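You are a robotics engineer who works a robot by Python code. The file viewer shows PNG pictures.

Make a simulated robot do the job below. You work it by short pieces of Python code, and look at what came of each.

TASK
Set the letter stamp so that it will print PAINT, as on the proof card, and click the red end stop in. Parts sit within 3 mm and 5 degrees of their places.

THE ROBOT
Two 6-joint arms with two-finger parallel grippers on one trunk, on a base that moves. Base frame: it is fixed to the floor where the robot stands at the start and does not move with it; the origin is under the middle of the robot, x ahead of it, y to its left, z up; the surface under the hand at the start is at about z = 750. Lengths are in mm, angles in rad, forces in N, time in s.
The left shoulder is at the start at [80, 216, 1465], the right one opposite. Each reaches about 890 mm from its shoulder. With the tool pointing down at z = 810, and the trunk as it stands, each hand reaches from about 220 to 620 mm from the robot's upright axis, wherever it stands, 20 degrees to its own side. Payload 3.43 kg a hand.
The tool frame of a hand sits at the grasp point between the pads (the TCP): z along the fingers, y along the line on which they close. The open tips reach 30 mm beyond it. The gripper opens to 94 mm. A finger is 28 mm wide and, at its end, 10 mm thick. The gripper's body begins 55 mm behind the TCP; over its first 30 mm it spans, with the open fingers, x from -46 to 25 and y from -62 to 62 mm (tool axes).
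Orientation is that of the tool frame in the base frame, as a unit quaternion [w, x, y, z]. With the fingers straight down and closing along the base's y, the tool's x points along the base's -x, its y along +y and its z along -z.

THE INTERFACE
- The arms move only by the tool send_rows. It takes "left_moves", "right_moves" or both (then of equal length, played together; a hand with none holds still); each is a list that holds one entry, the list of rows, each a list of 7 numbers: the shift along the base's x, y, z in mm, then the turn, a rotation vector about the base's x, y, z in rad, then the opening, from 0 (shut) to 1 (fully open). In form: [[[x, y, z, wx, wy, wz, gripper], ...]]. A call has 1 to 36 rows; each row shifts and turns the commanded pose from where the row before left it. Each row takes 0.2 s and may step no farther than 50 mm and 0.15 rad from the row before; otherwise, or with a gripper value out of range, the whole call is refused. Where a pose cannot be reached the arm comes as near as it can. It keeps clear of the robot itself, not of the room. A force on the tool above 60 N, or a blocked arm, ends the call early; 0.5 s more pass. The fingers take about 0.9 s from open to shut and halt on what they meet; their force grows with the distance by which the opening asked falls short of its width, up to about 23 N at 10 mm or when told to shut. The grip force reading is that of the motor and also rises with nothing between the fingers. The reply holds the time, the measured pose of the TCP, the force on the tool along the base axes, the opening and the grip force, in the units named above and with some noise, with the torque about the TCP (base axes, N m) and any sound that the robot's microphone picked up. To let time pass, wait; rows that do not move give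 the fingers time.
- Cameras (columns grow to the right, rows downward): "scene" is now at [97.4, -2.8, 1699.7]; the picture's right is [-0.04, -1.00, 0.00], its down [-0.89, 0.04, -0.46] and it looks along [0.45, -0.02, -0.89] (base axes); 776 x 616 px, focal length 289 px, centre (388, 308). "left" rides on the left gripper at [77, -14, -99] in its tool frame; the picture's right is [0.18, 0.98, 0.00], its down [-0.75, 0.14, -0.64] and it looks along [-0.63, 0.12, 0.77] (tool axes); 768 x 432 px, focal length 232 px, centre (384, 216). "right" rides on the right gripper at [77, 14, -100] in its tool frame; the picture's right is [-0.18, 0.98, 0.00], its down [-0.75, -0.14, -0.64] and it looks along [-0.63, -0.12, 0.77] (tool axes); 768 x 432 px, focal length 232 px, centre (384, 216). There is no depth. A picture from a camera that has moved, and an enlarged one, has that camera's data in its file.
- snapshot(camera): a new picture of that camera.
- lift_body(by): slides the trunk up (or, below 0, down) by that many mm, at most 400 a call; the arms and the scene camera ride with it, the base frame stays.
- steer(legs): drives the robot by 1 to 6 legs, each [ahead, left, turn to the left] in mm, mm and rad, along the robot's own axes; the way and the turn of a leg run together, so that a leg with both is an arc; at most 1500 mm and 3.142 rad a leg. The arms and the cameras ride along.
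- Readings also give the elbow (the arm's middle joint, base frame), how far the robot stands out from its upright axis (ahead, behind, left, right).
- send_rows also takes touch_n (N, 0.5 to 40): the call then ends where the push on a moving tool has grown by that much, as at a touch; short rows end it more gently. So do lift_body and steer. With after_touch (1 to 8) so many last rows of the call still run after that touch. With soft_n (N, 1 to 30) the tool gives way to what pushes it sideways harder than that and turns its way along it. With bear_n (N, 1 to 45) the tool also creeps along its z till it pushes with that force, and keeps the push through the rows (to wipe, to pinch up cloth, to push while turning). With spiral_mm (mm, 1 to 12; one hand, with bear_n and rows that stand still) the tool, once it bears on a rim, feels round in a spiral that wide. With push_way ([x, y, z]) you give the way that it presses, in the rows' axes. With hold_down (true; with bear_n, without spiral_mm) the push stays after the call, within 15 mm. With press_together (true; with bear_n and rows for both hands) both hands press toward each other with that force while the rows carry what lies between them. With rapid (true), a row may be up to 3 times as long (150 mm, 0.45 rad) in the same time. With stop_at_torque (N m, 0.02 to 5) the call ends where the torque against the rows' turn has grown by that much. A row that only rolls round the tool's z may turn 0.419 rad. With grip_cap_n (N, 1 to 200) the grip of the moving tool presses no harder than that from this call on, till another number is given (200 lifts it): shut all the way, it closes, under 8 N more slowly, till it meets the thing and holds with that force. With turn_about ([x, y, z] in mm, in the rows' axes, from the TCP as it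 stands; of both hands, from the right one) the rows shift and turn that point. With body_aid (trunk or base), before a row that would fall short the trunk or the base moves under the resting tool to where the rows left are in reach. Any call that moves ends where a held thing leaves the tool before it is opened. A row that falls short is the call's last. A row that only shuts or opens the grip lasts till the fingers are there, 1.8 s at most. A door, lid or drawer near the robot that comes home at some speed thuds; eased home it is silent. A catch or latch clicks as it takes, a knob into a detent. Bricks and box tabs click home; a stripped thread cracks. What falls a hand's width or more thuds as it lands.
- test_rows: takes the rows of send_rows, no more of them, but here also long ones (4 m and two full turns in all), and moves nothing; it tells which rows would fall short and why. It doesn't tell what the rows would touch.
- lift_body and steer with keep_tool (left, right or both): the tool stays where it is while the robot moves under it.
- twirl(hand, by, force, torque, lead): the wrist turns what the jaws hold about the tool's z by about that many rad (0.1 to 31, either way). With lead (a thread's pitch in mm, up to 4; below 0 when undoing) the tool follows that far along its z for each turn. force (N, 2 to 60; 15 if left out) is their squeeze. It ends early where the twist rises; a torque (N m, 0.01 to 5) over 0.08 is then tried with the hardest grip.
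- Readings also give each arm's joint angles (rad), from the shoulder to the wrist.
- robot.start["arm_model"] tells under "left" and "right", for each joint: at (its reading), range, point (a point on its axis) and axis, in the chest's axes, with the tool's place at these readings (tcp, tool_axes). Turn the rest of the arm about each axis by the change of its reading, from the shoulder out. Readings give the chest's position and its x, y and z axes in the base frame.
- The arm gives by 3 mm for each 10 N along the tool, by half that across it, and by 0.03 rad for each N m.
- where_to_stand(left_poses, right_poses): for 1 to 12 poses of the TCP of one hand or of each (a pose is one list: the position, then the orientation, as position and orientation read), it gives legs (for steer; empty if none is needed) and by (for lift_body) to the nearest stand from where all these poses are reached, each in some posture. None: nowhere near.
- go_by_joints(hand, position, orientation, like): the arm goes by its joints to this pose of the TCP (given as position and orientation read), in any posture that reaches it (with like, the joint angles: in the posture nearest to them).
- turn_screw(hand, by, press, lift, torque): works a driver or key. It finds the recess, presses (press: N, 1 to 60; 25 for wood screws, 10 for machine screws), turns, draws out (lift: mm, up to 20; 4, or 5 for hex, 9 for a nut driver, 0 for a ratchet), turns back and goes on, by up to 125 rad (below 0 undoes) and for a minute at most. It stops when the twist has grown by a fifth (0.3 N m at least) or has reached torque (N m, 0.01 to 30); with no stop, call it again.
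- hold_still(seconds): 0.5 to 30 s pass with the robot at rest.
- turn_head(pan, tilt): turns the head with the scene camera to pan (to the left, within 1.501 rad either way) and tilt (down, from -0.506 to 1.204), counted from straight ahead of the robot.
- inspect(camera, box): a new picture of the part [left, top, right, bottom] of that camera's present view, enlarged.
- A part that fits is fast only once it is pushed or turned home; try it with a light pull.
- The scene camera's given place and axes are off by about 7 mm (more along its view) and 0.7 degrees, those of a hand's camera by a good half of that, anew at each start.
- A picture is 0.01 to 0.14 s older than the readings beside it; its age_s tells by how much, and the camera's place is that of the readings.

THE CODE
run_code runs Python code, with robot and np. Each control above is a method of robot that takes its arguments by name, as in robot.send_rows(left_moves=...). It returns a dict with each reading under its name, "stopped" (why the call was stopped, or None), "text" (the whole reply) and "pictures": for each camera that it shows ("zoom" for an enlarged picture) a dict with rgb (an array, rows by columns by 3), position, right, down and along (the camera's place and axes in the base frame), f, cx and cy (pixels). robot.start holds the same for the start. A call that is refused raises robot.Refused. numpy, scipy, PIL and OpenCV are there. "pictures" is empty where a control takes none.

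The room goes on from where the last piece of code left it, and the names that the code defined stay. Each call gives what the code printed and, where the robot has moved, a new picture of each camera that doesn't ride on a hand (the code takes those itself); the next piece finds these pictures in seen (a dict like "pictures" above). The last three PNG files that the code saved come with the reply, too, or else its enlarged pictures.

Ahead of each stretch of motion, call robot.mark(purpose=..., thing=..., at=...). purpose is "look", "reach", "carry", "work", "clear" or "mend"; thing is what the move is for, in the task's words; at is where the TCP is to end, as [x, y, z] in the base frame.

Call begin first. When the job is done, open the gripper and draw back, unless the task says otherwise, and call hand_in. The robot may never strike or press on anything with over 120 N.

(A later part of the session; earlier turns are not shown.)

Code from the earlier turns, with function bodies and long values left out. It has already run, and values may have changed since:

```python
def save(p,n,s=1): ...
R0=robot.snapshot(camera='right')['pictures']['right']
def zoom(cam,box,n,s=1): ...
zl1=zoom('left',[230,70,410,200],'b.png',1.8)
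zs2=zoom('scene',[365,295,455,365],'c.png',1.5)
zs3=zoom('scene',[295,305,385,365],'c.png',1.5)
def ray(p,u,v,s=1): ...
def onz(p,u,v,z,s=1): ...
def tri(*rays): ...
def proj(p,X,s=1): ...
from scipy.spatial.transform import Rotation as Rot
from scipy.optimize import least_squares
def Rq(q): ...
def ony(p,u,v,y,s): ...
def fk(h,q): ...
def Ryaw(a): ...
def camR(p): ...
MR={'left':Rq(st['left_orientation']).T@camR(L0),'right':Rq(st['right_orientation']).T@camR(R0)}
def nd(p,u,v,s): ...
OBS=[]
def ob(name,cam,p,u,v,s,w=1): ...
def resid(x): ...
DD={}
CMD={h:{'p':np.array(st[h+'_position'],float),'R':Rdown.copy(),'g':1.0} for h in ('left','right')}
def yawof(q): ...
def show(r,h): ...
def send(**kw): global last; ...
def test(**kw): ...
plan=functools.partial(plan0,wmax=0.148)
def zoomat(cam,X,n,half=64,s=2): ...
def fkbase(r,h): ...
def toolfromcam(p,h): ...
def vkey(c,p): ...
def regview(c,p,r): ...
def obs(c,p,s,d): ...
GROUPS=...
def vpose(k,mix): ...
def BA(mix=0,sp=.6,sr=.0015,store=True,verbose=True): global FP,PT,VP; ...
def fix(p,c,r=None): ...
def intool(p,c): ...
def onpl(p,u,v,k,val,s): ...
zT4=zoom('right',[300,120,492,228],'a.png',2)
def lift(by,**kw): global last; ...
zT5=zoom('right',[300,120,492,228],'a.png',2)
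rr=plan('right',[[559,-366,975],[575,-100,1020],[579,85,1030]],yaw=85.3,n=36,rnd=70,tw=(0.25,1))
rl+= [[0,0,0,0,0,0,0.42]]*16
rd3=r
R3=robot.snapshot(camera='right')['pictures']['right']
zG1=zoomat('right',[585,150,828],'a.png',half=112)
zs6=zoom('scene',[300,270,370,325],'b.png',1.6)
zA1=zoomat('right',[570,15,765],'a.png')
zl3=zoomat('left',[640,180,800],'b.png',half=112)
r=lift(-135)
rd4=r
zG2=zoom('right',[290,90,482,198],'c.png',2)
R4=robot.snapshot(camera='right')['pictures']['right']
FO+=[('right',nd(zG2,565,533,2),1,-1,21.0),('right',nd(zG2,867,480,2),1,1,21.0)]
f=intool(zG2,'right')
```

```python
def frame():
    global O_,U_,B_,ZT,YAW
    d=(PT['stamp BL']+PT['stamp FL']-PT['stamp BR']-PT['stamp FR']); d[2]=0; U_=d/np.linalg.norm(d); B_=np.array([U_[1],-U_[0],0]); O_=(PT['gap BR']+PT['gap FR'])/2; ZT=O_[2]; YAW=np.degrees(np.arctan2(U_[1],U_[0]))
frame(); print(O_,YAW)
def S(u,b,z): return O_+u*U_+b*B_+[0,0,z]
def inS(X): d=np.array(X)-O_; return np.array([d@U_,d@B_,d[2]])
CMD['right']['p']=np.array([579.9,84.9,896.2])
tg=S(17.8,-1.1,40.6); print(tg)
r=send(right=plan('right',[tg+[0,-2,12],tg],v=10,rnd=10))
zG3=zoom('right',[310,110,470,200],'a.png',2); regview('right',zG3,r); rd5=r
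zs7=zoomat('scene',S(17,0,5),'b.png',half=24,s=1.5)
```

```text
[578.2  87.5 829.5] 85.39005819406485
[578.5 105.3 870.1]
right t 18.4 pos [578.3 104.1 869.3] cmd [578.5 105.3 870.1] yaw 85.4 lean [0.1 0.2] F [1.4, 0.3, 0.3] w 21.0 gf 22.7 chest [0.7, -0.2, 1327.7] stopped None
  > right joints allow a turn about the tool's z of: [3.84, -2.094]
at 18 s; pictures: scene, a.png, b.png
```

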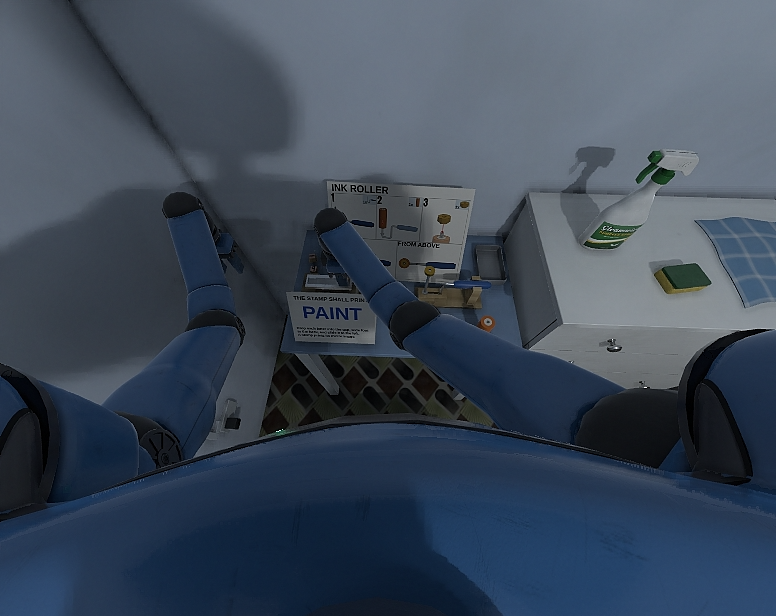

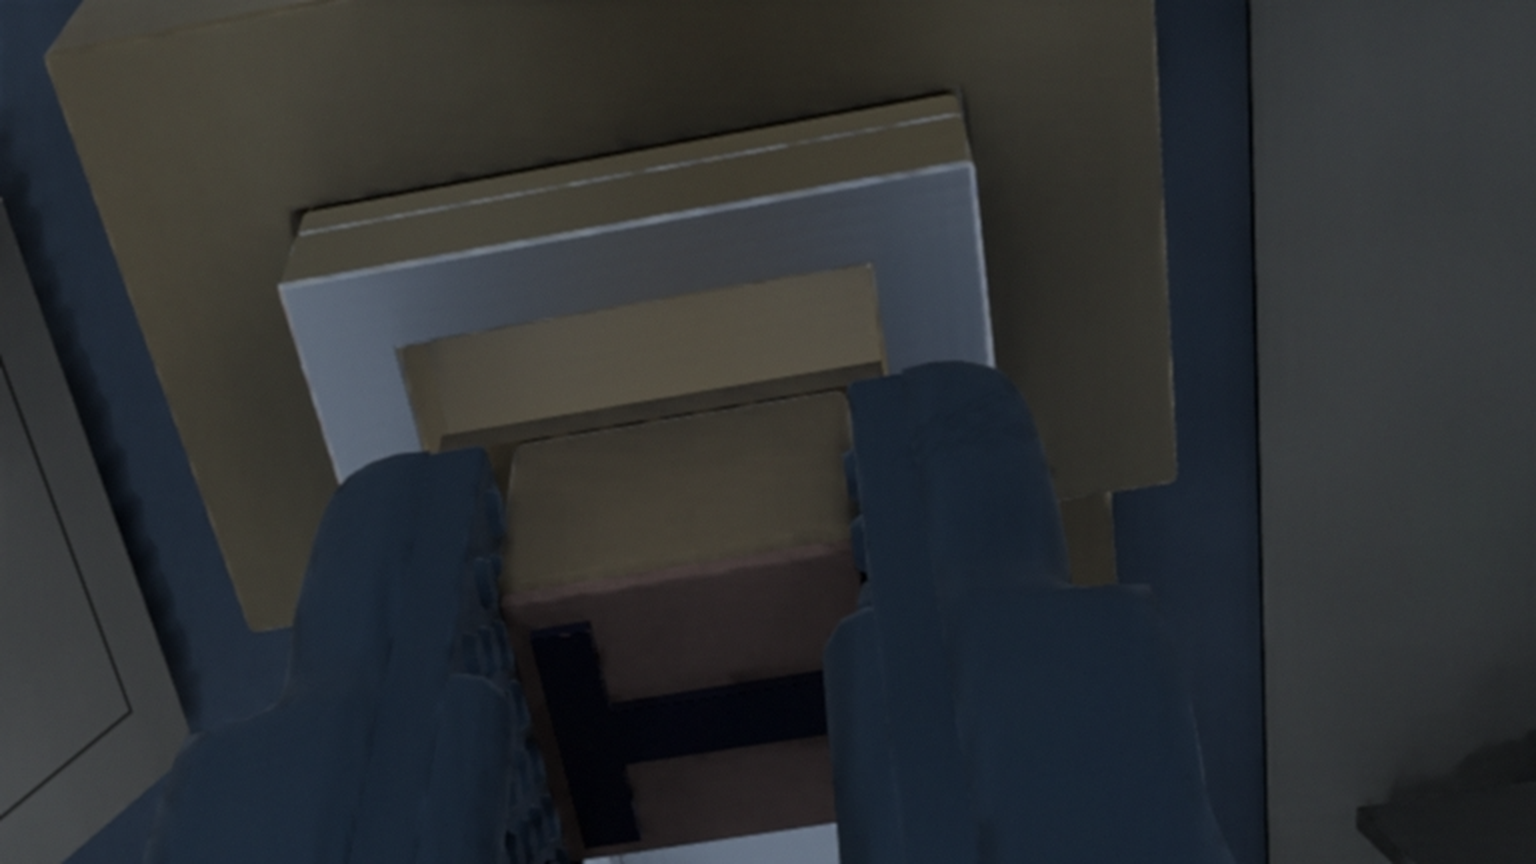

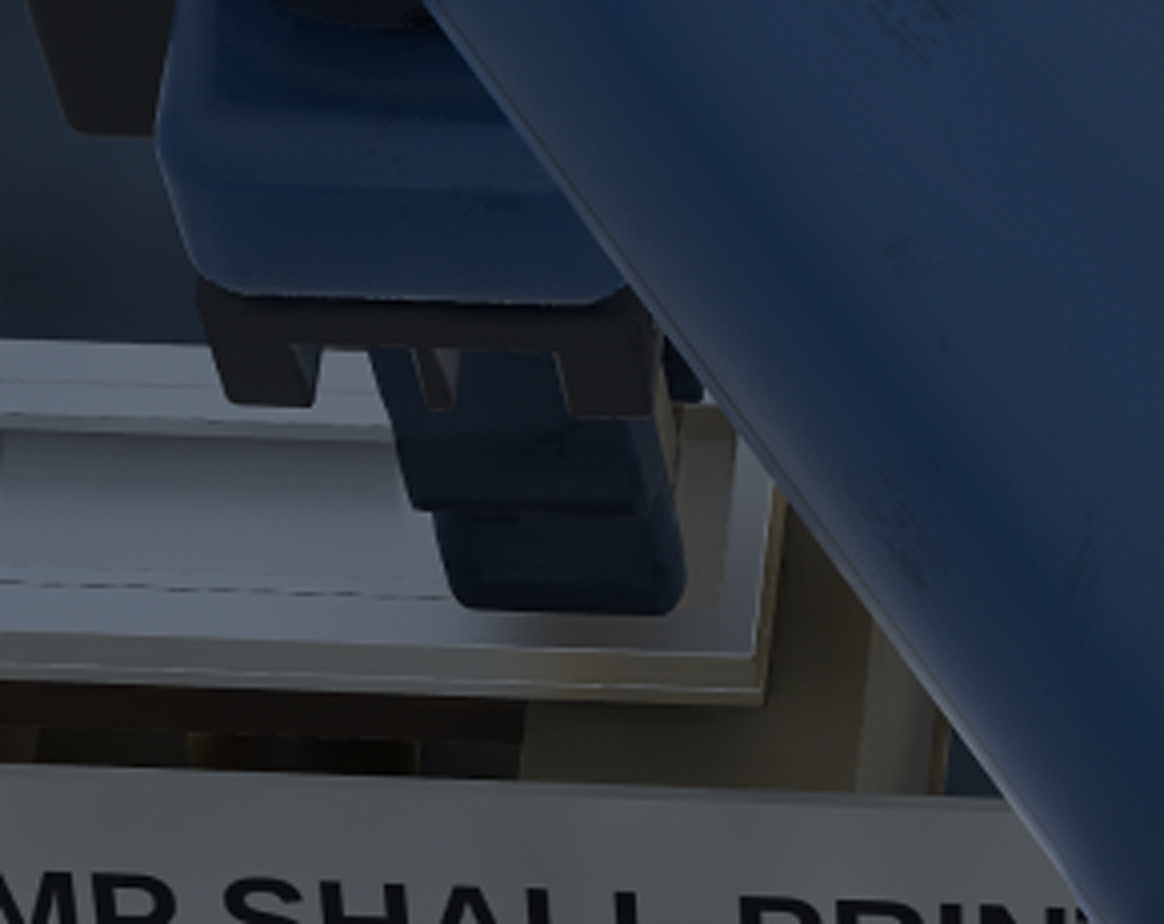

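```python
OBS[:]=[o for o in OBS if not(o[0]=='stamp BR' and o[2] is R0)]
obs('right',zG3,2,{'stamp BR':(279,287),'stamp FR':(973,162),'gap BR':(398,348),'gap FR':(872,264),'cradle BR':(46,55),'cr2 B':(250,633),'cr2 F':(1177,482),'sheet in':(131,712)})
BA(1); frame(); print(O_,YAW)
f=fix(zG3,'right'); 
def toolpose(p,c):
    q=fix(p,c); Rt_=camR(q)@(MR[c]@Rot.from_rotvec(DD[c][3:]).as_matrix()).T
    return q['position']-Rt_@intool(p,c)['position'],Rt_
tp,_=toolpose(zG3,'right'); print(tp,inS(tp))
for uv in [(398,348),(422,447),(872,264),(887,370)]: print('gap',inS(onz(f,*uv,ZT,2)))
for uv in [(440,436),(882,361)]: print('foot',inS(onz(f,*uv,tp[2]-38.4,2)))
print('line',inS(onpl(f,961,114,1,PT['stamp FR'][1],2)),inS(onpl(f,299,234,1,PT['stamp BR'][1],2)))
for n in GROUPS[0]: print(n,inS(PT[n]))
```

```text
mix 1 cost 35.0 finger [13.3 30.   0.8  0.6]
  scene [  1.4  -2.  -12.9] [0.58, 0.26, 0.02]
  left [-1.1  3.3  5.8] [-0.27, 0.13, -0.23]
  right [-0.   2.   4.9] [-0.32, 0.36, -0.08]
 bad []
[578.4  87.4 829.6] 85.33332847330854
[578.1 104.4 869.2] [16.9 -1.7 39.6]
gap [-0.  15.3  0. ]
gap [ 6.9 15.6  0. ]
gap [ -0.  -15.3   0. ]
gap [  7.1 -15.3   0. ]
foot [ 5.8 13.9  1.2]
foot [  5.9 -15.1   1.2]
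line [ -5.2 -22.2  -8.4] [-5.3 21.5 -8.5]
stamp FR [ -5.2 -22.1   0. ]
stamp BR [-5.3 21.6  0. ]
stamp FL [134.5 -22.3  -0. ]
stamp BL [134.8  21.8  -0. ]
gap BR [-0.  15.3  0. ]
gap FR [  0.  -15.3  -0. ]
lipB0 [29.6 15.4  0. ]
lipB1 [35.7 10.3 -0. ]
end B [129.6   9.8   0. ]
end F [129.7 -12.6  -0. ]
at 18 s; pictures: none, as the robot has not moved
```

```python
def onb(p,u,v,b,s):
    o,d=ray(p,u,v,s); return o+d*(b-(o-O_)@B_)/(d@B_)
def onu(p,u,v,uu,s):
    o,d=ray(p,u,v,s); return o+d*(uu-(o-O_)@U_)/(d@U_)
f=fix(zs7,'scene'); print(inS(onb(f,737,407,15.3,1.5)),inS(onb(f,735,440,15.3,1.5)))
f=fix(zl1,'left'); print(inS(onu(f,335,312,0,1.8)),inS(onu(f,341,430,0,1.8)))
d=0.6*B_
rows=[[d[0],d[1],0,0,0,0,0]]+[[0,0,-1,0,0,0,0]]*11
r=send(right=rows,touch_n=4); print(inS(r['right_position']))
zG4=zoom('right',[310,110,470,200],'a.png',2); regview('right',zG4,r)
zs8=zoomat('scene',S(17,0,5),'b.png',half=24,s=1.5)
```

```text
[ 0.8 15.3 -0.7] [ 1.9 15.3 -8.4]
[ -0.  -11.2  -8.4] [ 0.  14.7 -7.5]
right t 20.9 pos [580.5 104.7 863.3] cmd [579.1 105.3 859.1] yaw 85.4 lean [0.1 0.1] F [-0.1, 0.6, -0.1] w 21.0 gf 23.0 chest [0.6, -0.1, 1327.7] stopped stopped in row 10 (right hand): the force on the tool changed by as much as was asked; the commanded pose now lies on the row's line, as far along as the tool got
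  > right joints allow a turn about the tool's z of: [3.84, -2.094]
  > stopped in row 10 (right hand): the force on the tool changed by as much as was asked; the commanded pose now lies on the row's line, as far along as the tool got
[17.4  0.7 33.7]
at 21 s; pictures: scene, a.png, b.png
```

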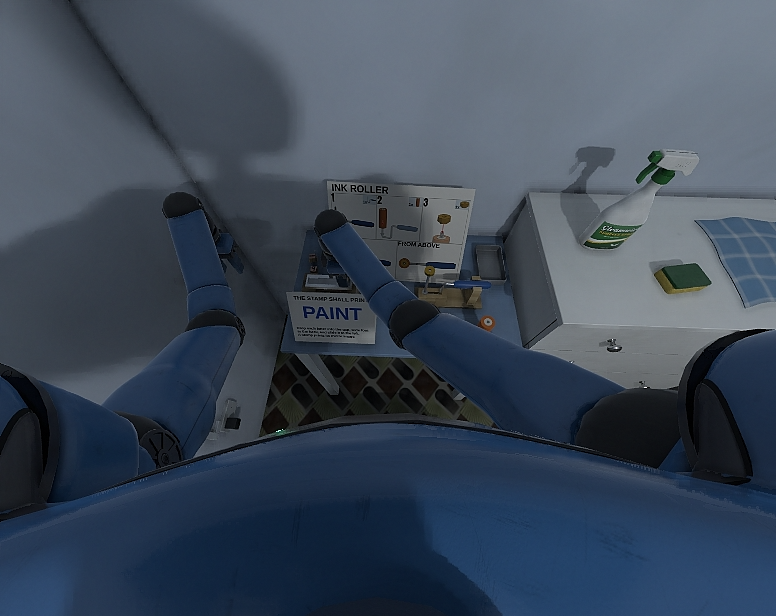

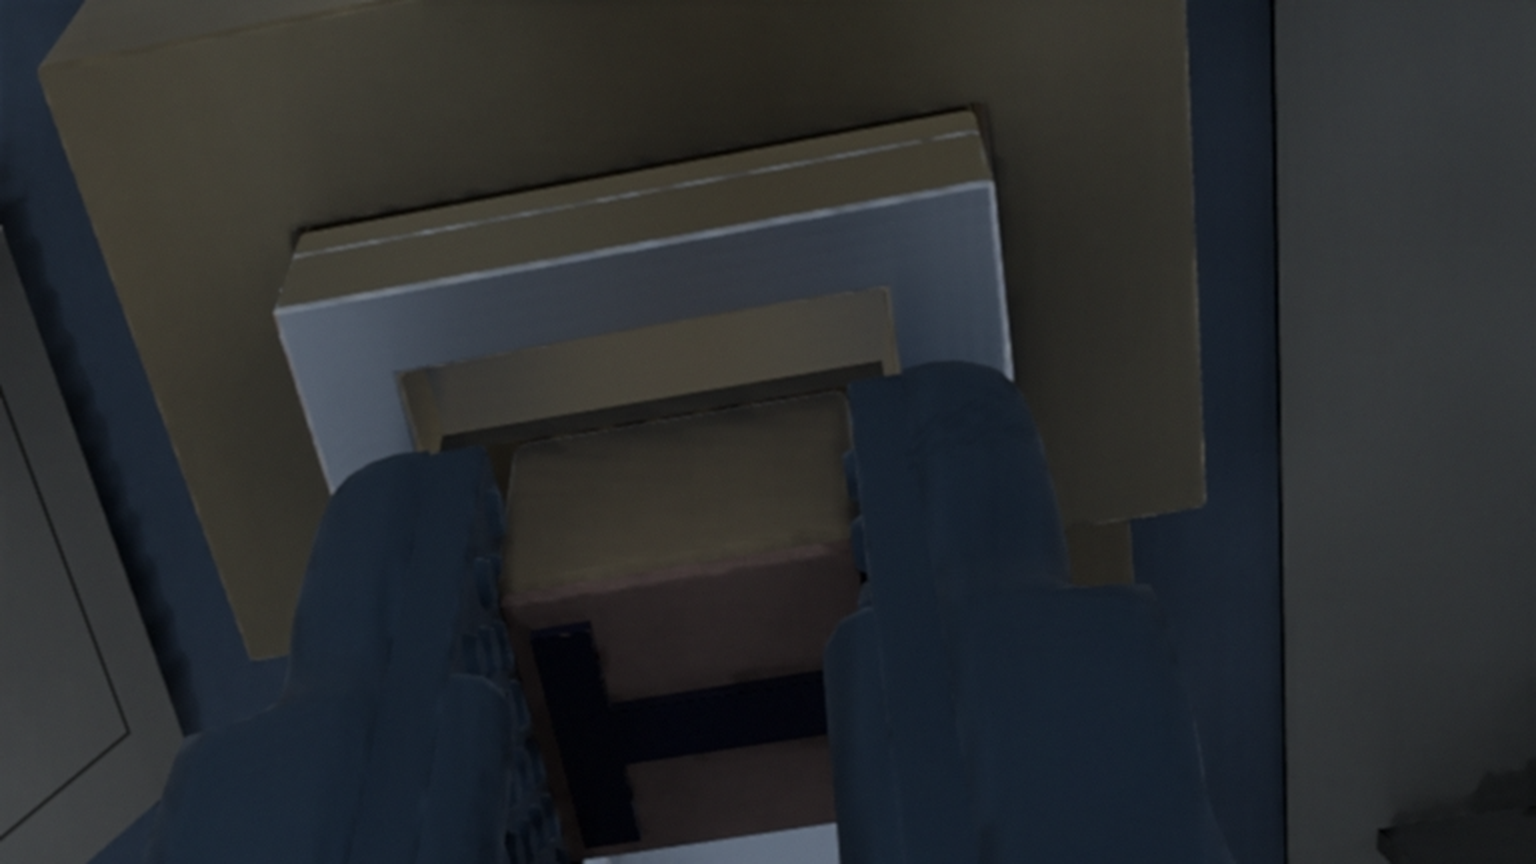

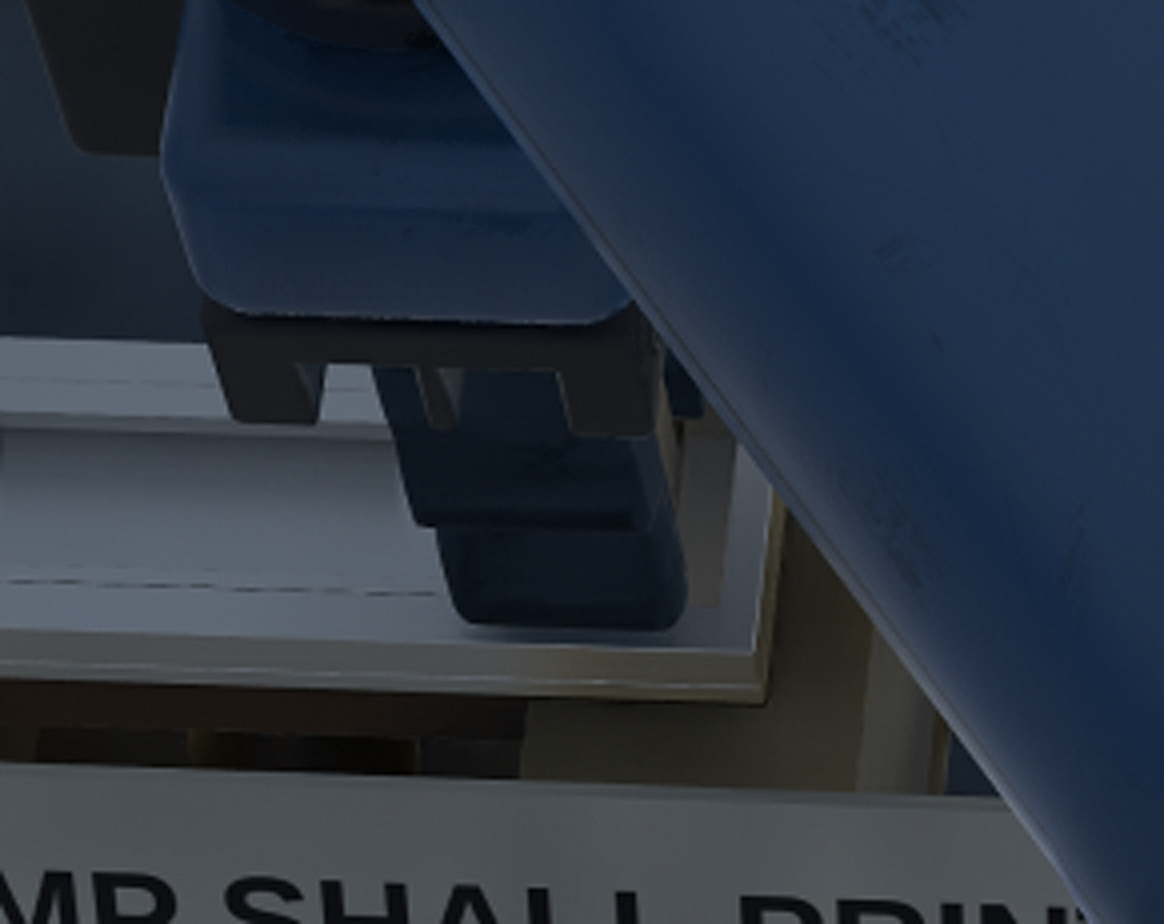

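```python
def pnp(p,c,d,s=2,P=None):
    """camera place from known points; the turn is held near the reading"""
    P=P or PT; q=fix(p,c); R0_=camR(q); X=np.array([P[n] for n in d]); M=np.array([nd(p,*d[n],s) for n in d])
    def res(x):
        R=Rot.from_rotvec(x[3:]).as_matrix()@R0_; a=(X-q['position']-x[:3])@R
        return np.r_[((a[:,:2]/a[:,2:]-M)*1000).ravel(),x[:3]/2,x[3:]/.002]
    so=least_squares(res,np.zeros(6)); x=so.x
    R=Rot.from_rotvec(x[3:]).as_matrix()@R0_; q['position']=q['position']+x[:3]; q['right'],q['down'],q['along']=R.T
    Rt_=R@(MR[c]@Rot.from_rotvec(DD[c][3:]).as_matrix()).T; q['tcp']=q['position']-Rt_@intool(p,c)['position']; q['Rt']=Rt_
    print('pnp tcp',q['tcp'],'S',inS(q['tcp']),'res',np.abs(so.fun[:-6]).max().round(1)); return q
q=pnp(zG3,'right',{'cradle BR':(46,55),'cr2 B':(250,633),'cr2 F':(1177,482),'sheet in':(131,712)})
q=pnp(zG4,'right',{'cradle BR':(39,70),'cr2 B':(248,661),'cr2 F':(1207,505),'sheet in':(129,733)})
for uv in [(275,312),(993,181),(396,373),(890,286)]: print(inS(onz(q,*uv,ZT,2)))
for uv in [(440,436),(882,361)]: print('foot',inS(onz(q,*uv,q['tcp'][2]-38.4,2)))
print('floor line',inS(onb(q,428,368,15.3,2)),inS(onb(q,441,425,15.3,2)))
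print(toolfromcam(zG4,'right')[0],fkbase(r,'right')[0])
zl4=zoomat('left',S(17,0,5),'a.png',half=64); save(robot.snapshot(camera='left')['pictures']['left'],'l.png',1.5)
```

```text
pnp tcp [578.  104.4 869.2] S [17.  -1.7 39.6] res 0.4
pnp tcp [579.2 105.2 863.6] S [17.8 -0.6 34. ] res 1.0
[-5.1 21.9  0. ]
[ -5.1 -21.8   0. ]
[ 0.  15.7  0. ]
[  0.1 -15.1   0. ]
foot [ 6.6 15.  -4.4]
foot [  6.7 -14.   -4.4]
floor line [ 3.4 15.3 -7.8] [ 7.  15.3 -6.9]
[578.8 104.9 862.4] [579.5 104.9 864.5]
at 21 s; pictures: a.png, l.png
```

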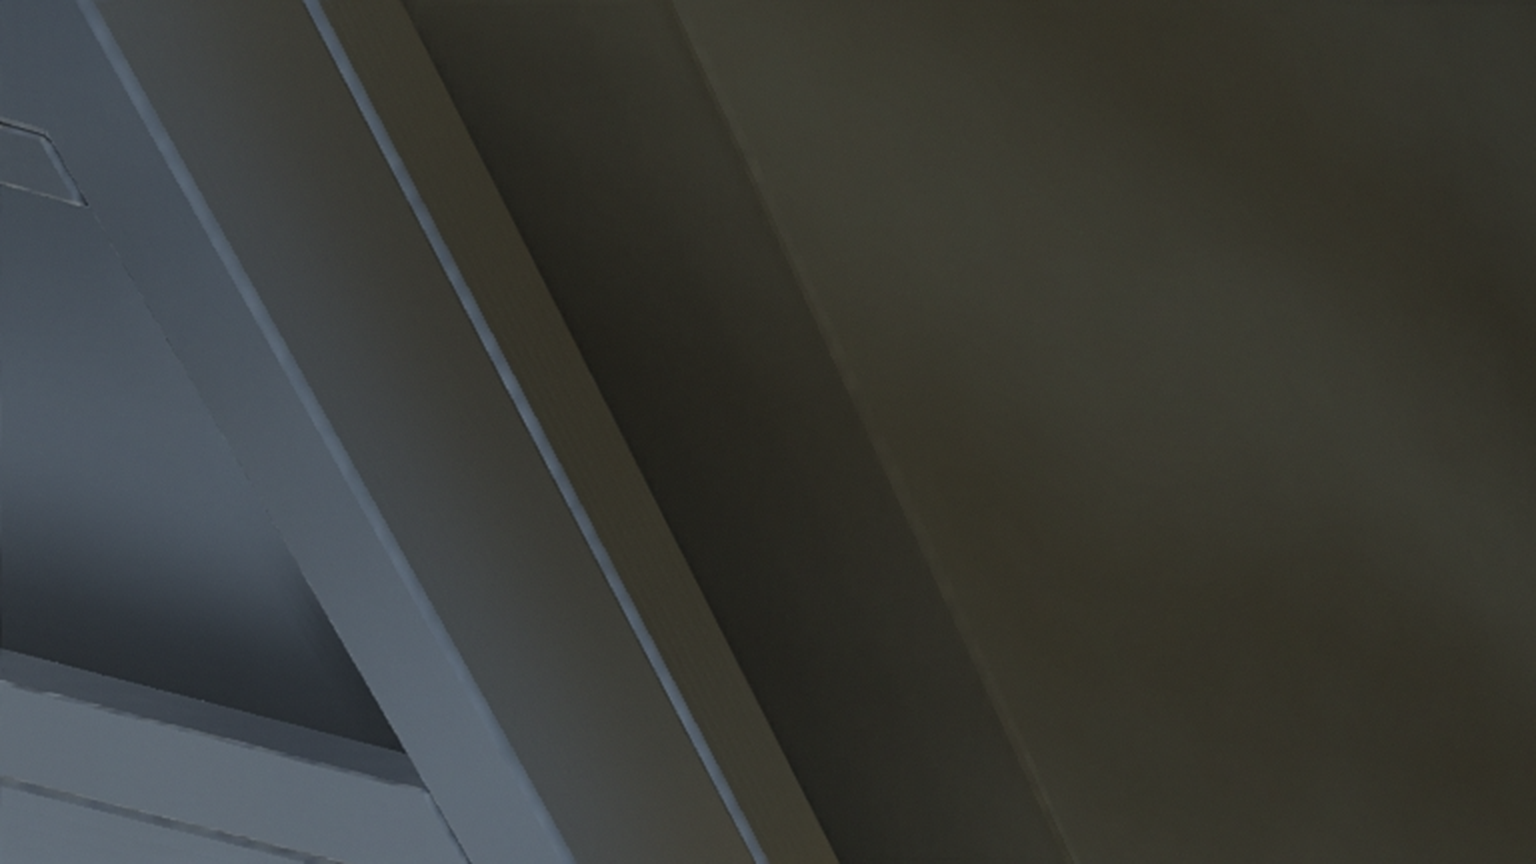

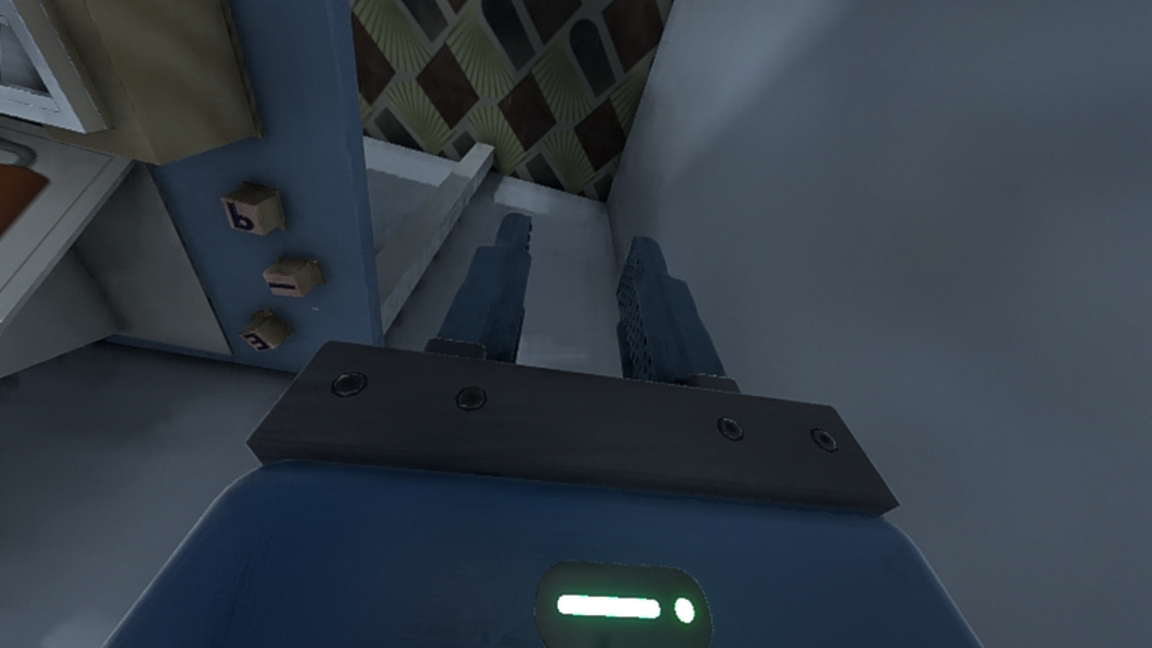

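```python
CMD['right']['p']=q['tcp'].copy()
tg=S(60,-1.1,34.1)
robot.mark(purpose='work',thing='letter T',at=tg.tolist())
rows=plan('right',[S(20,-1.0,34.05),tg],n=14); test(right=rows)
r=send(right=rows,touch_n=7); print(inS(r['right_position']))
zG5=zoom('right',[280,50,504,176],'a.png',2); regview('right',zG5,r)
zs8=zoomat('scene',S(50,0,5),'b.png',half=30,s=1.5)
```

```text
every row is in reach
right t 23.9 pos [581.2 148.2 862.3] cmd [582.1 147.3 863.7] yaw 85.4 lean [0.1 0.1] F [0.2, -0.2, 1.0] w 21.0 gf 23.5 chest [0.7, 0.0, 1327.7] stopped None
  > right joints allow a turn about the tool's z of: [3.84, -2.094]
[60.8 -2.1 32.7]
at 24 s; pictures: scene, a.png, b.png
```

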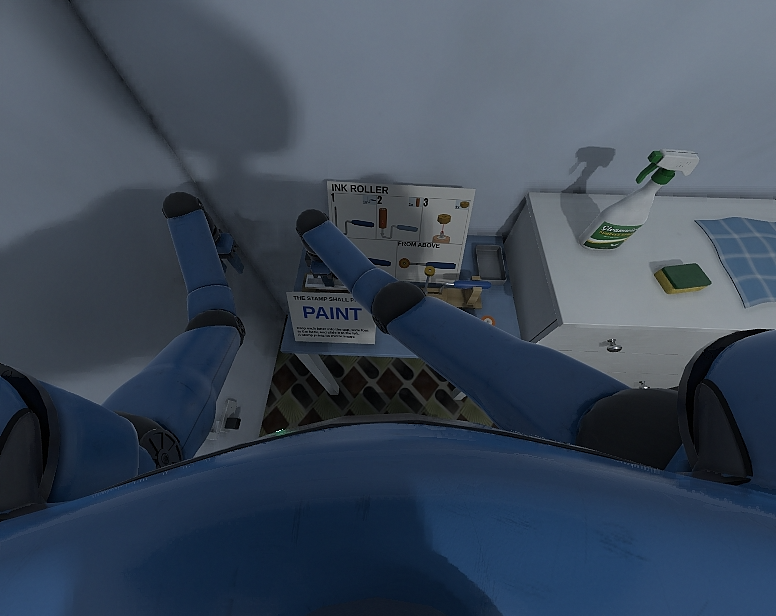

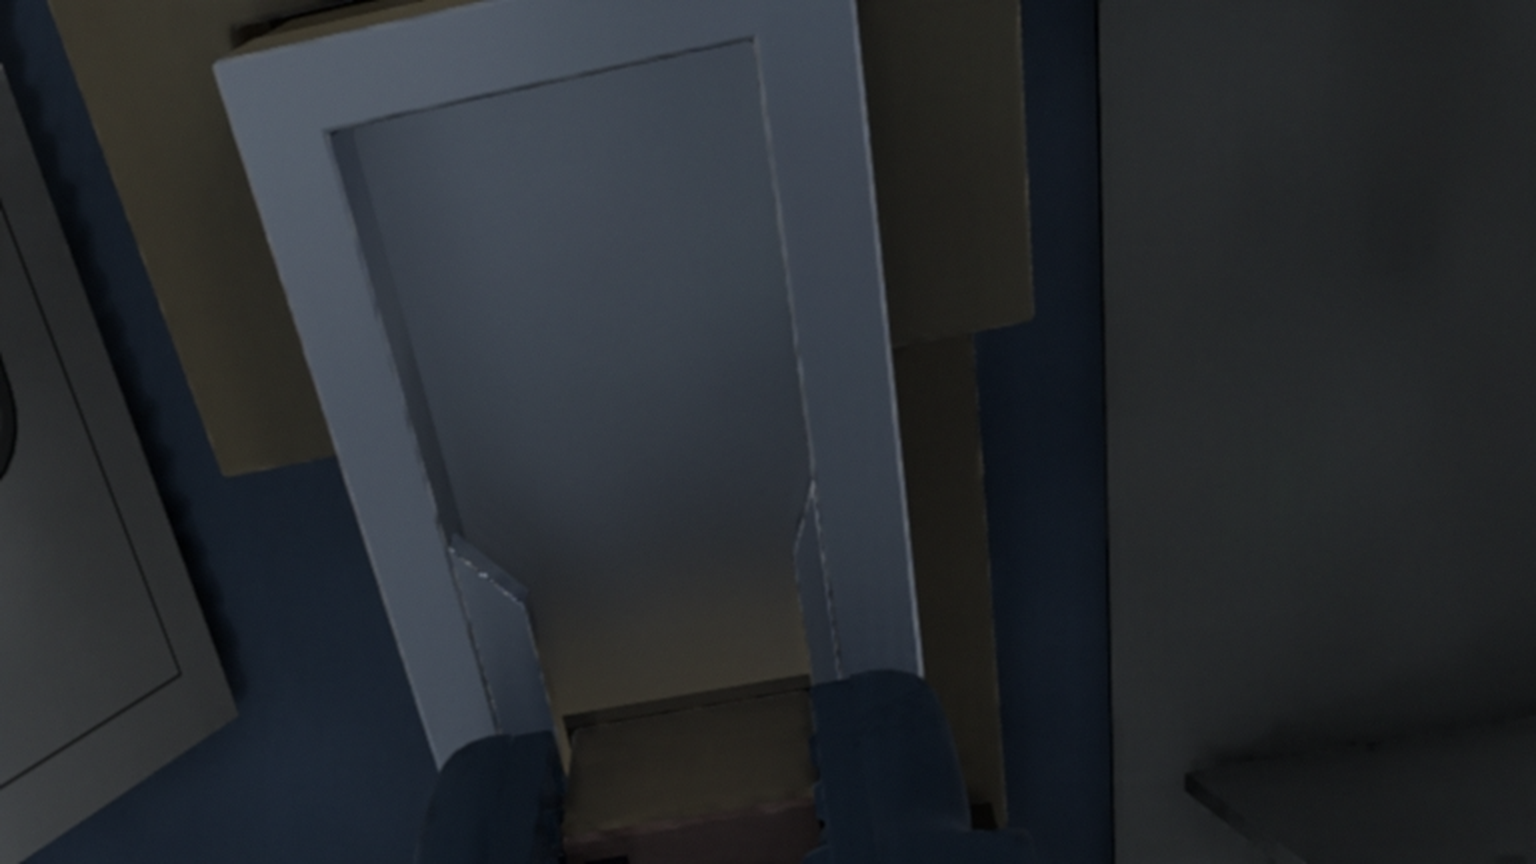

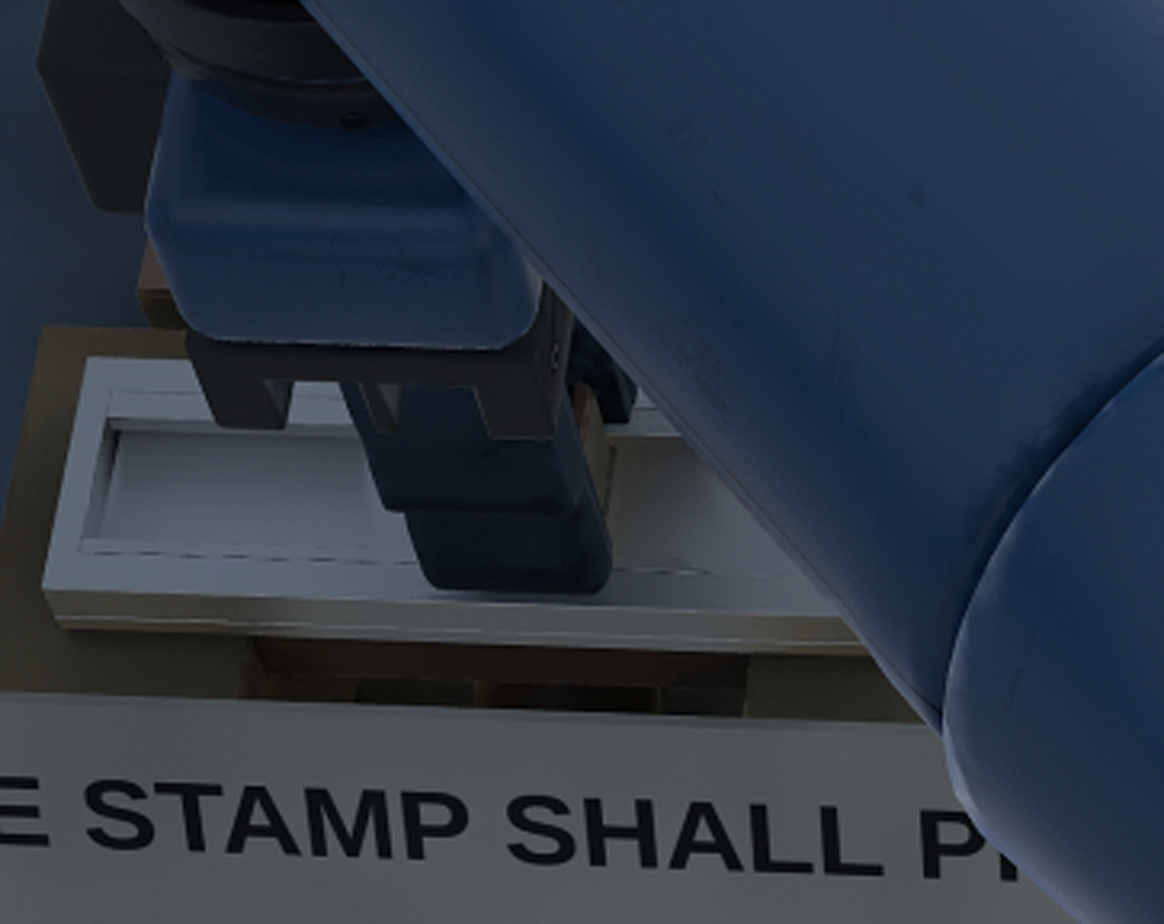

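```python
ZL=PT['T1'][2]; print(ZL)
def rect(p,uvs,z,s):
    """corners: top-left, top-right, bottom-right, bottom-left of the face (top = wide foot); gives centre, angle of the top direction"""
    X=np.array([onz(p,*uv,z,s) for uv in uvs]); up=(X[0]+X[1]-X[2]-X[3])/2; sd=(X[1]+X[2]-X[0]-X[3])/2
    s2=np.array([-sd[1],sd[0],0]); s2*=np.sign(s2@up); a=np.degrees(np.arctan2(*(up+s2)[1::-1]))
    print('centre',X.mean(0),'angle %.1f'%a,'size %.1f x %.1f'%(np.linalg.norm(up),np.linalg.norm(sd))); return X.mean(0),a
f=fix(zs2,'scene')
cN,aN=rect(f,[(588,724),(522,752),(483,683),(549,656)],ZL,1.5)
rect(f,[(924,649),(1029,620),(1061,705),(957,735)],768,1.5)
rect(fix(zA1,'right'),[(764,431),(920,293),(795,55),(635,203)],ZL,2)
print(PT['roller'],PT['orange'],PT['card TL'],PT['knob'],onz(fix(zs3,'scene'),1051,228,PT['card TL'][2],1.5),onz(fix(zs3,'scene'),1050,763,753,1.5))
q=pnp(zG5,'right',{'cr2 B':(222,477),'cr2 F':(1034,319),'sheet in':(181,674),'sheet BL':(239,715)})
for uv in [(213,65),(328,131),(757,38),(451,548),(526,604),(812,485),(796,548)]: print(inS(onz(q,*uv,ZT,2)))
print(inS(onb(q,355,126,15.3,2)),inS(onb(q,466,535,15.3,2)))
```

```text
773.7044528147385
centre [425.4 -85.1 773.7] angle -157.1 size 21.4 x 19.2
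centre [ 429.7 -208.   768. ] angle 13.3 size 24.9 x 29.8
centre [570.5  13.4 773.7] angle 109.4 size 21.0 x 18.9
[511. -73. 850.] [ 418.6 -298.1  848.9] [508.1 251.1 900.8] [ 558.3 -144.7  904.9] [488.4  12.2 900.8] [402.6  19.4 753. ]
pnp tcp [581.4 146.8 863.6] S [59.5 -1.8 34.1] res 1.3
[-4.6 21.2  0. ]
[ 0.5 14.7  0. ]
[  0.6 -15.8   0. ]
[30.3 14.6  0. ]
[35.9  9.7  0. ]
[ 30.6 -15.3   0. ]
[ 35.4 -13.3   0. ]
[  1.8  15.3 -12. ] [ 32.8  15.3 -10.4]
at 24 s; pictures: none, as the robot has not moved
```

```python
CMD['right']['p']=np.array([581.6,147.2,863.5])
robot.mark(purpose='clear',thing='letter T',at=[581.6,147.2,938])
r=send(right=[[0,0,0,0,0,0,0.38]])
r=lift(75)
def xt(yaw): return -np.array([np.cos(np.radians(yaw)),np.sin(np.radians(yaw)),0])
yN=aN+90; g=cN+4.8*xt(yN); g[2]=791.5
robot.mark(purpose='reach',thing='letter N',at=g.tolist())
rows=plan('right',[[560,-10,945],[g[0],g[1],925],[g[0],g[1],840]],yaw=yN,rnd=55,tw=(0.05,0.88)); print(len(rows)); test(right=rows)
print(np.round(CMD['right']['p']+np.cumsum(np.array(rows)[:,:3],0)))
```

```text
right t 24.8 pos [582.3 146.8 863. ] cmd [581.6 147.2 863.5] yaw 85.4 lean [0.1 0.1] F [-0.2, 0.6, -0.1] w 36.1 gf 0.1 chest [0.7, 0.0, 1327.7] stopped None
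  > right joints allow a turn about the tool's z of: [3.84, -2.094]
left t 26.2 pos [609.4 430.6 970.8] cmd [610. 430. 970.] yaw -0.1 lean [-0.2  0. ] F [0.6, 0.6, -0.2] w 39.0 gf 0.2 chest [0.4, 0.2, 1402.9] stopped None
right t 26.2 pos [580.9 147.1 938.3] cmd [581.6 147.2 938.5] yaw 85.4 lean [0.  0.2] F [0.0, 0.1, -0.2] w 36.1 gf 0.1 chest [0.4, 0.2, 1402.9] stopped None
30
every row is in reach
[[581. 146. 939.]
 [581. 143. 939.]
 [580. 137. 939.]
 [579. 130. 939.]
 [578. 120. 940.]
 [576. 107. 940.]
 [574.  93. 941.]
 [572.  77. 941.]
 [570.  60. 942.]
 [567.  44. 943.]
 [564.  27. 943.]
 [558.  12. 943.]
 [550.  -3. 943.]
 [539. -15. 942.]
 [526. -26. 940.]
 [512. -35. 938.]
 [497. -43. 936.]
 [482. -50. 934.]
 [468. -58. 931.]
 [453. -65. 929.]
 [440. -72. 922.]
 [429. -78. 910.]
 [425. -80. 895.]
 [424. -81. 880.]
 [424. -81. 868.]
 [424. -81. 858.]
 [424. -81. 850.]
 [424. -81. 844.]
 [424. -81. 841.]
 [424. -81. 840.]]
at 26 s; pictures: scene
```

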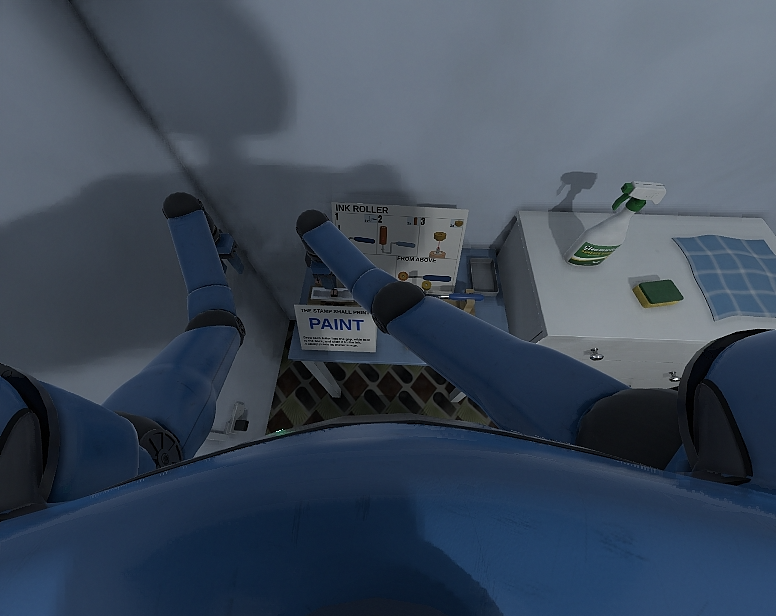

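```python
zT6=zoomat('right',S(50,0,5),'b.png',half=96); regview('right',zT6,last)
r=send(right=rows)
zN1=zoomat('right',cN,'a.png',half=64); regview('right',zN1,r)
save(robot.snapshot(camera='right')['pictures']['right'],'r.png',1.5)
```

```text
right t 32.5 pos [422.  -79.3 839.2] cmd [423.6 -80.7 840. ] yaw -66.7 lean [-0.2 -0.1] F [0.0, -0.3, -0.2] w 36.1 gf 0.1 chest [0.4, 0.1, 1402.9] stopped None
  > right joints allow a turn about the tool's z of: [1.396, -4.538]
at 33 s; pictures: scene, b.png, a.png, r.png
```

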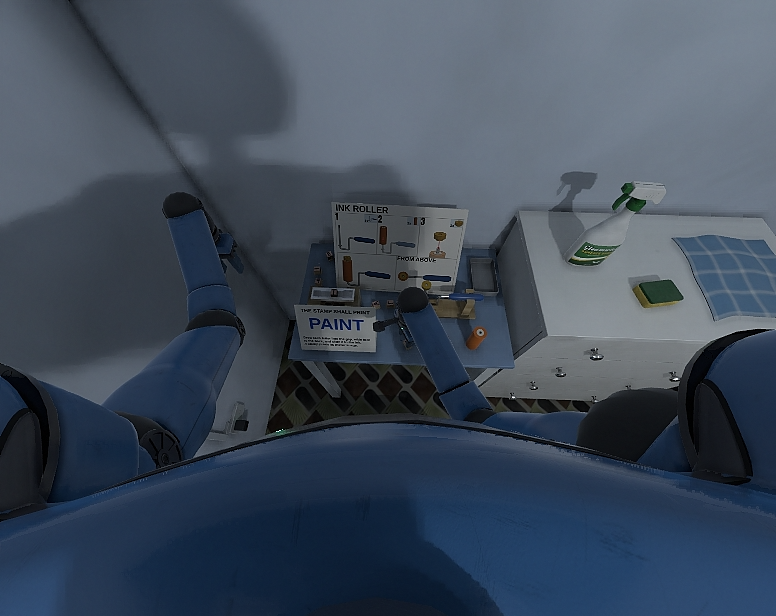

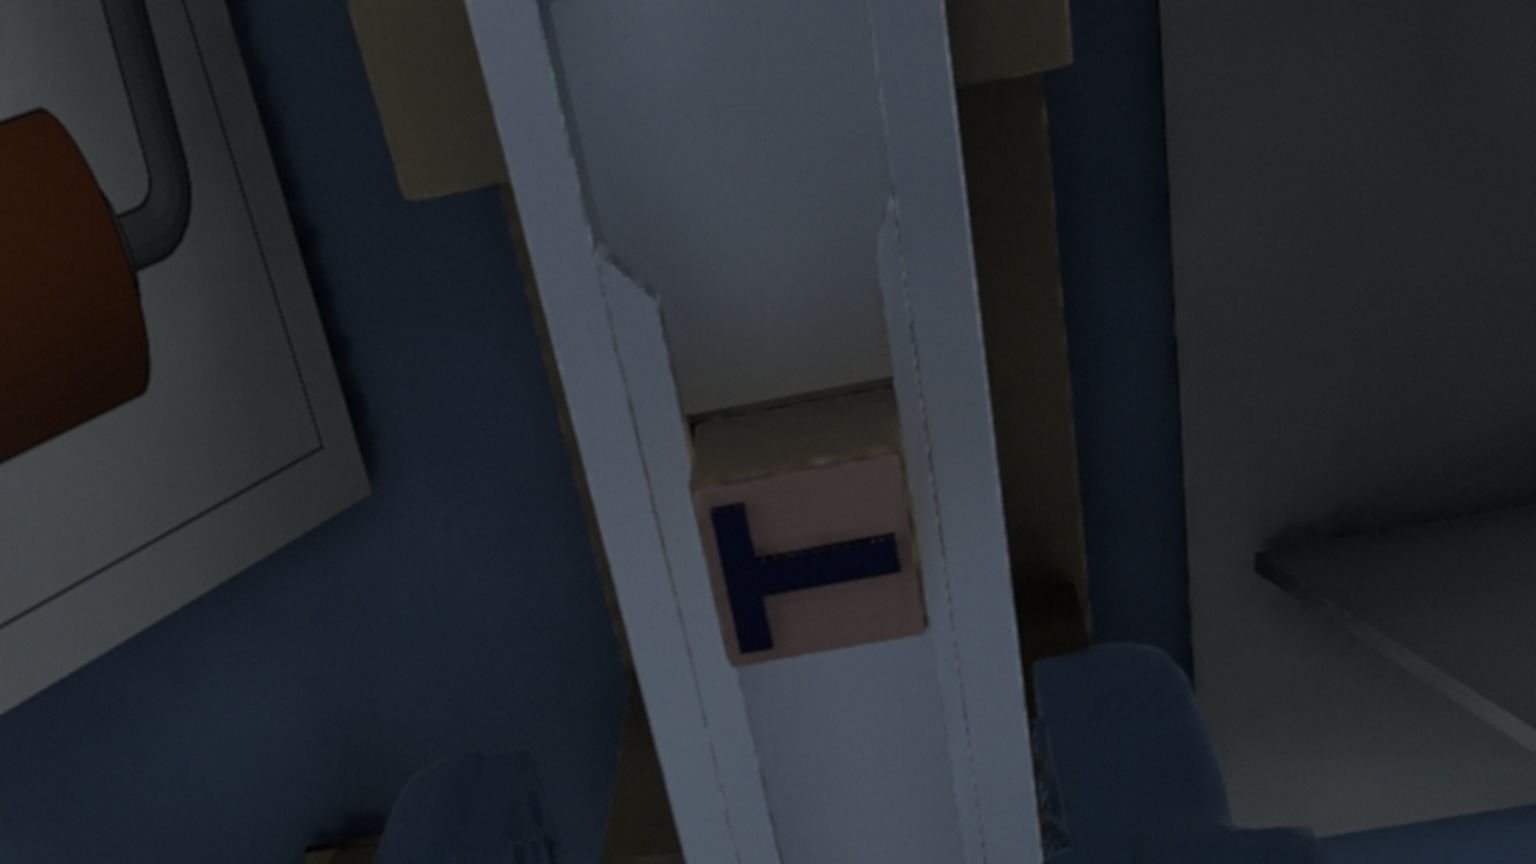

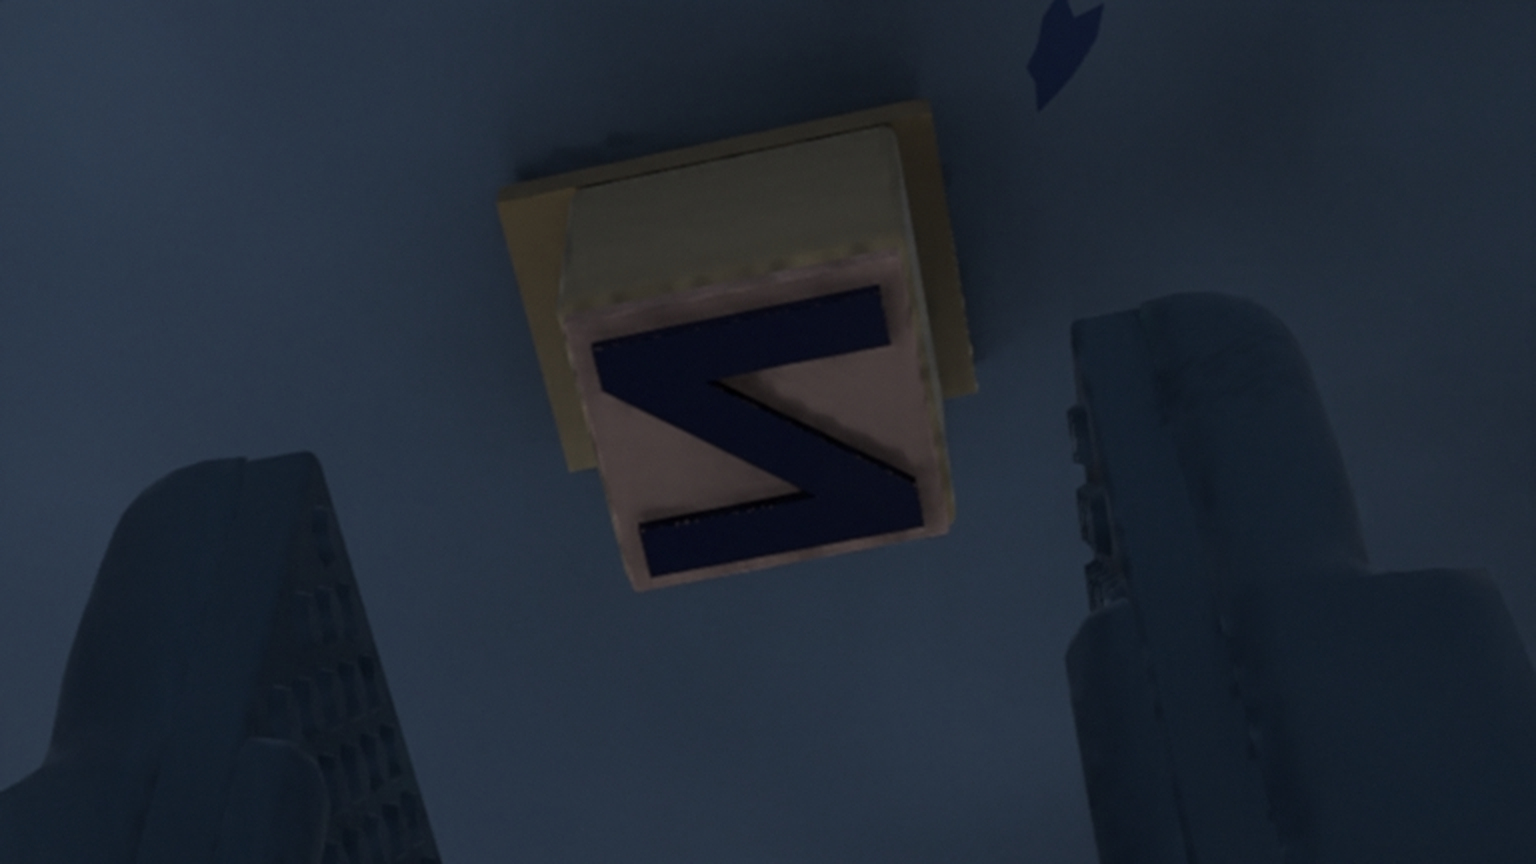

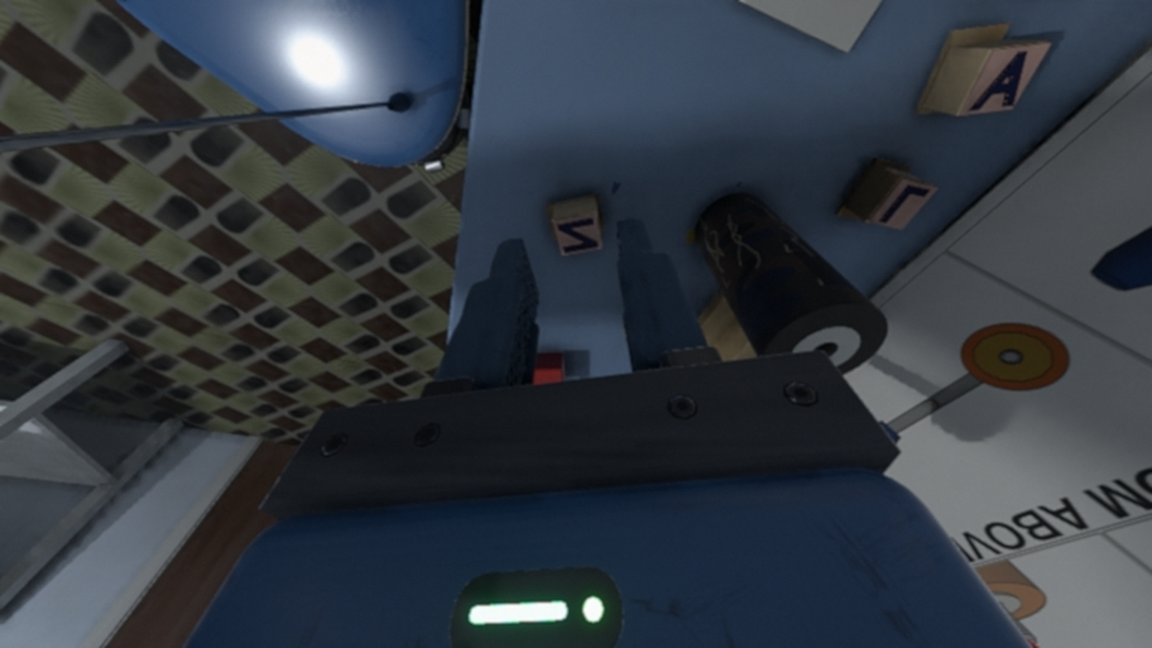

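```python
def letterfit(p,c,d,s=2,sg=-1,z=None):
    """keys: f/r (foot top, rubber), w/n (wide, narrow side), c/a (camera side, away). sg: sign of tool y toward the wide foot"""
    q=intool(p,c); R=camR(q)
    X=np.array([[(1 if k[2]=='c' else -1)*(9.45 if k[0]=='r' else 10), sg*({'w':10.35,'n':-10.35} if k[0]=='r' else {'w':15.7,'n':-13.2})[k[1]], -{'r':21.8,'f':2.4,'b':0}[k[0]]] for k in d]); M=np.array([nd(p,*d[k],s) for k in d])
    def res(x):
        a=(Rot.from_rotvec([0,0,x[3]]).apply(X)+x[:3]-q['position'])@R
        return np.r_[((a[:,:2]/a[:,2:]-M)*1000).ravel(),0 if z is None else (x[2]-z)*3]
    so=least_squares(res,[0,0,80,0]); print('letter in tool',so.x[:3],'turn %.1f'%np.degrees(so.x[3]),'res',np.abs(so.fun).max().round(1)); return so.x
letterfit(zT4,'right',{'rwa':(568,611),'rna':(832,571),'fwa':(517,490),'fna':(851,439),'fnc':(826,217)})
x=letterfit(zN1,'right',{'rwa':(638,592),'rna':(949,533),'fwa':(568,472),'fna':(979,391),'fnc':(932,113),'fwc':(497,203)})
Rt_=Rq(r['right_orientation']); print(np.array(r['right_position'])+Rt_@x[:3], toolfromcam(zN1,'right')[0])
```

```text
letter in tool [ 0.9  0.9 42.2] turn 0.7 res 1.2
letter in tool [-4.9  0.7 85.2] turn -1.4 res 1.6
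[424.3 -83.7 754. ] [424.3 -79.6 837.7]
at 33 s; pictures: none, as the robot has not moved
```

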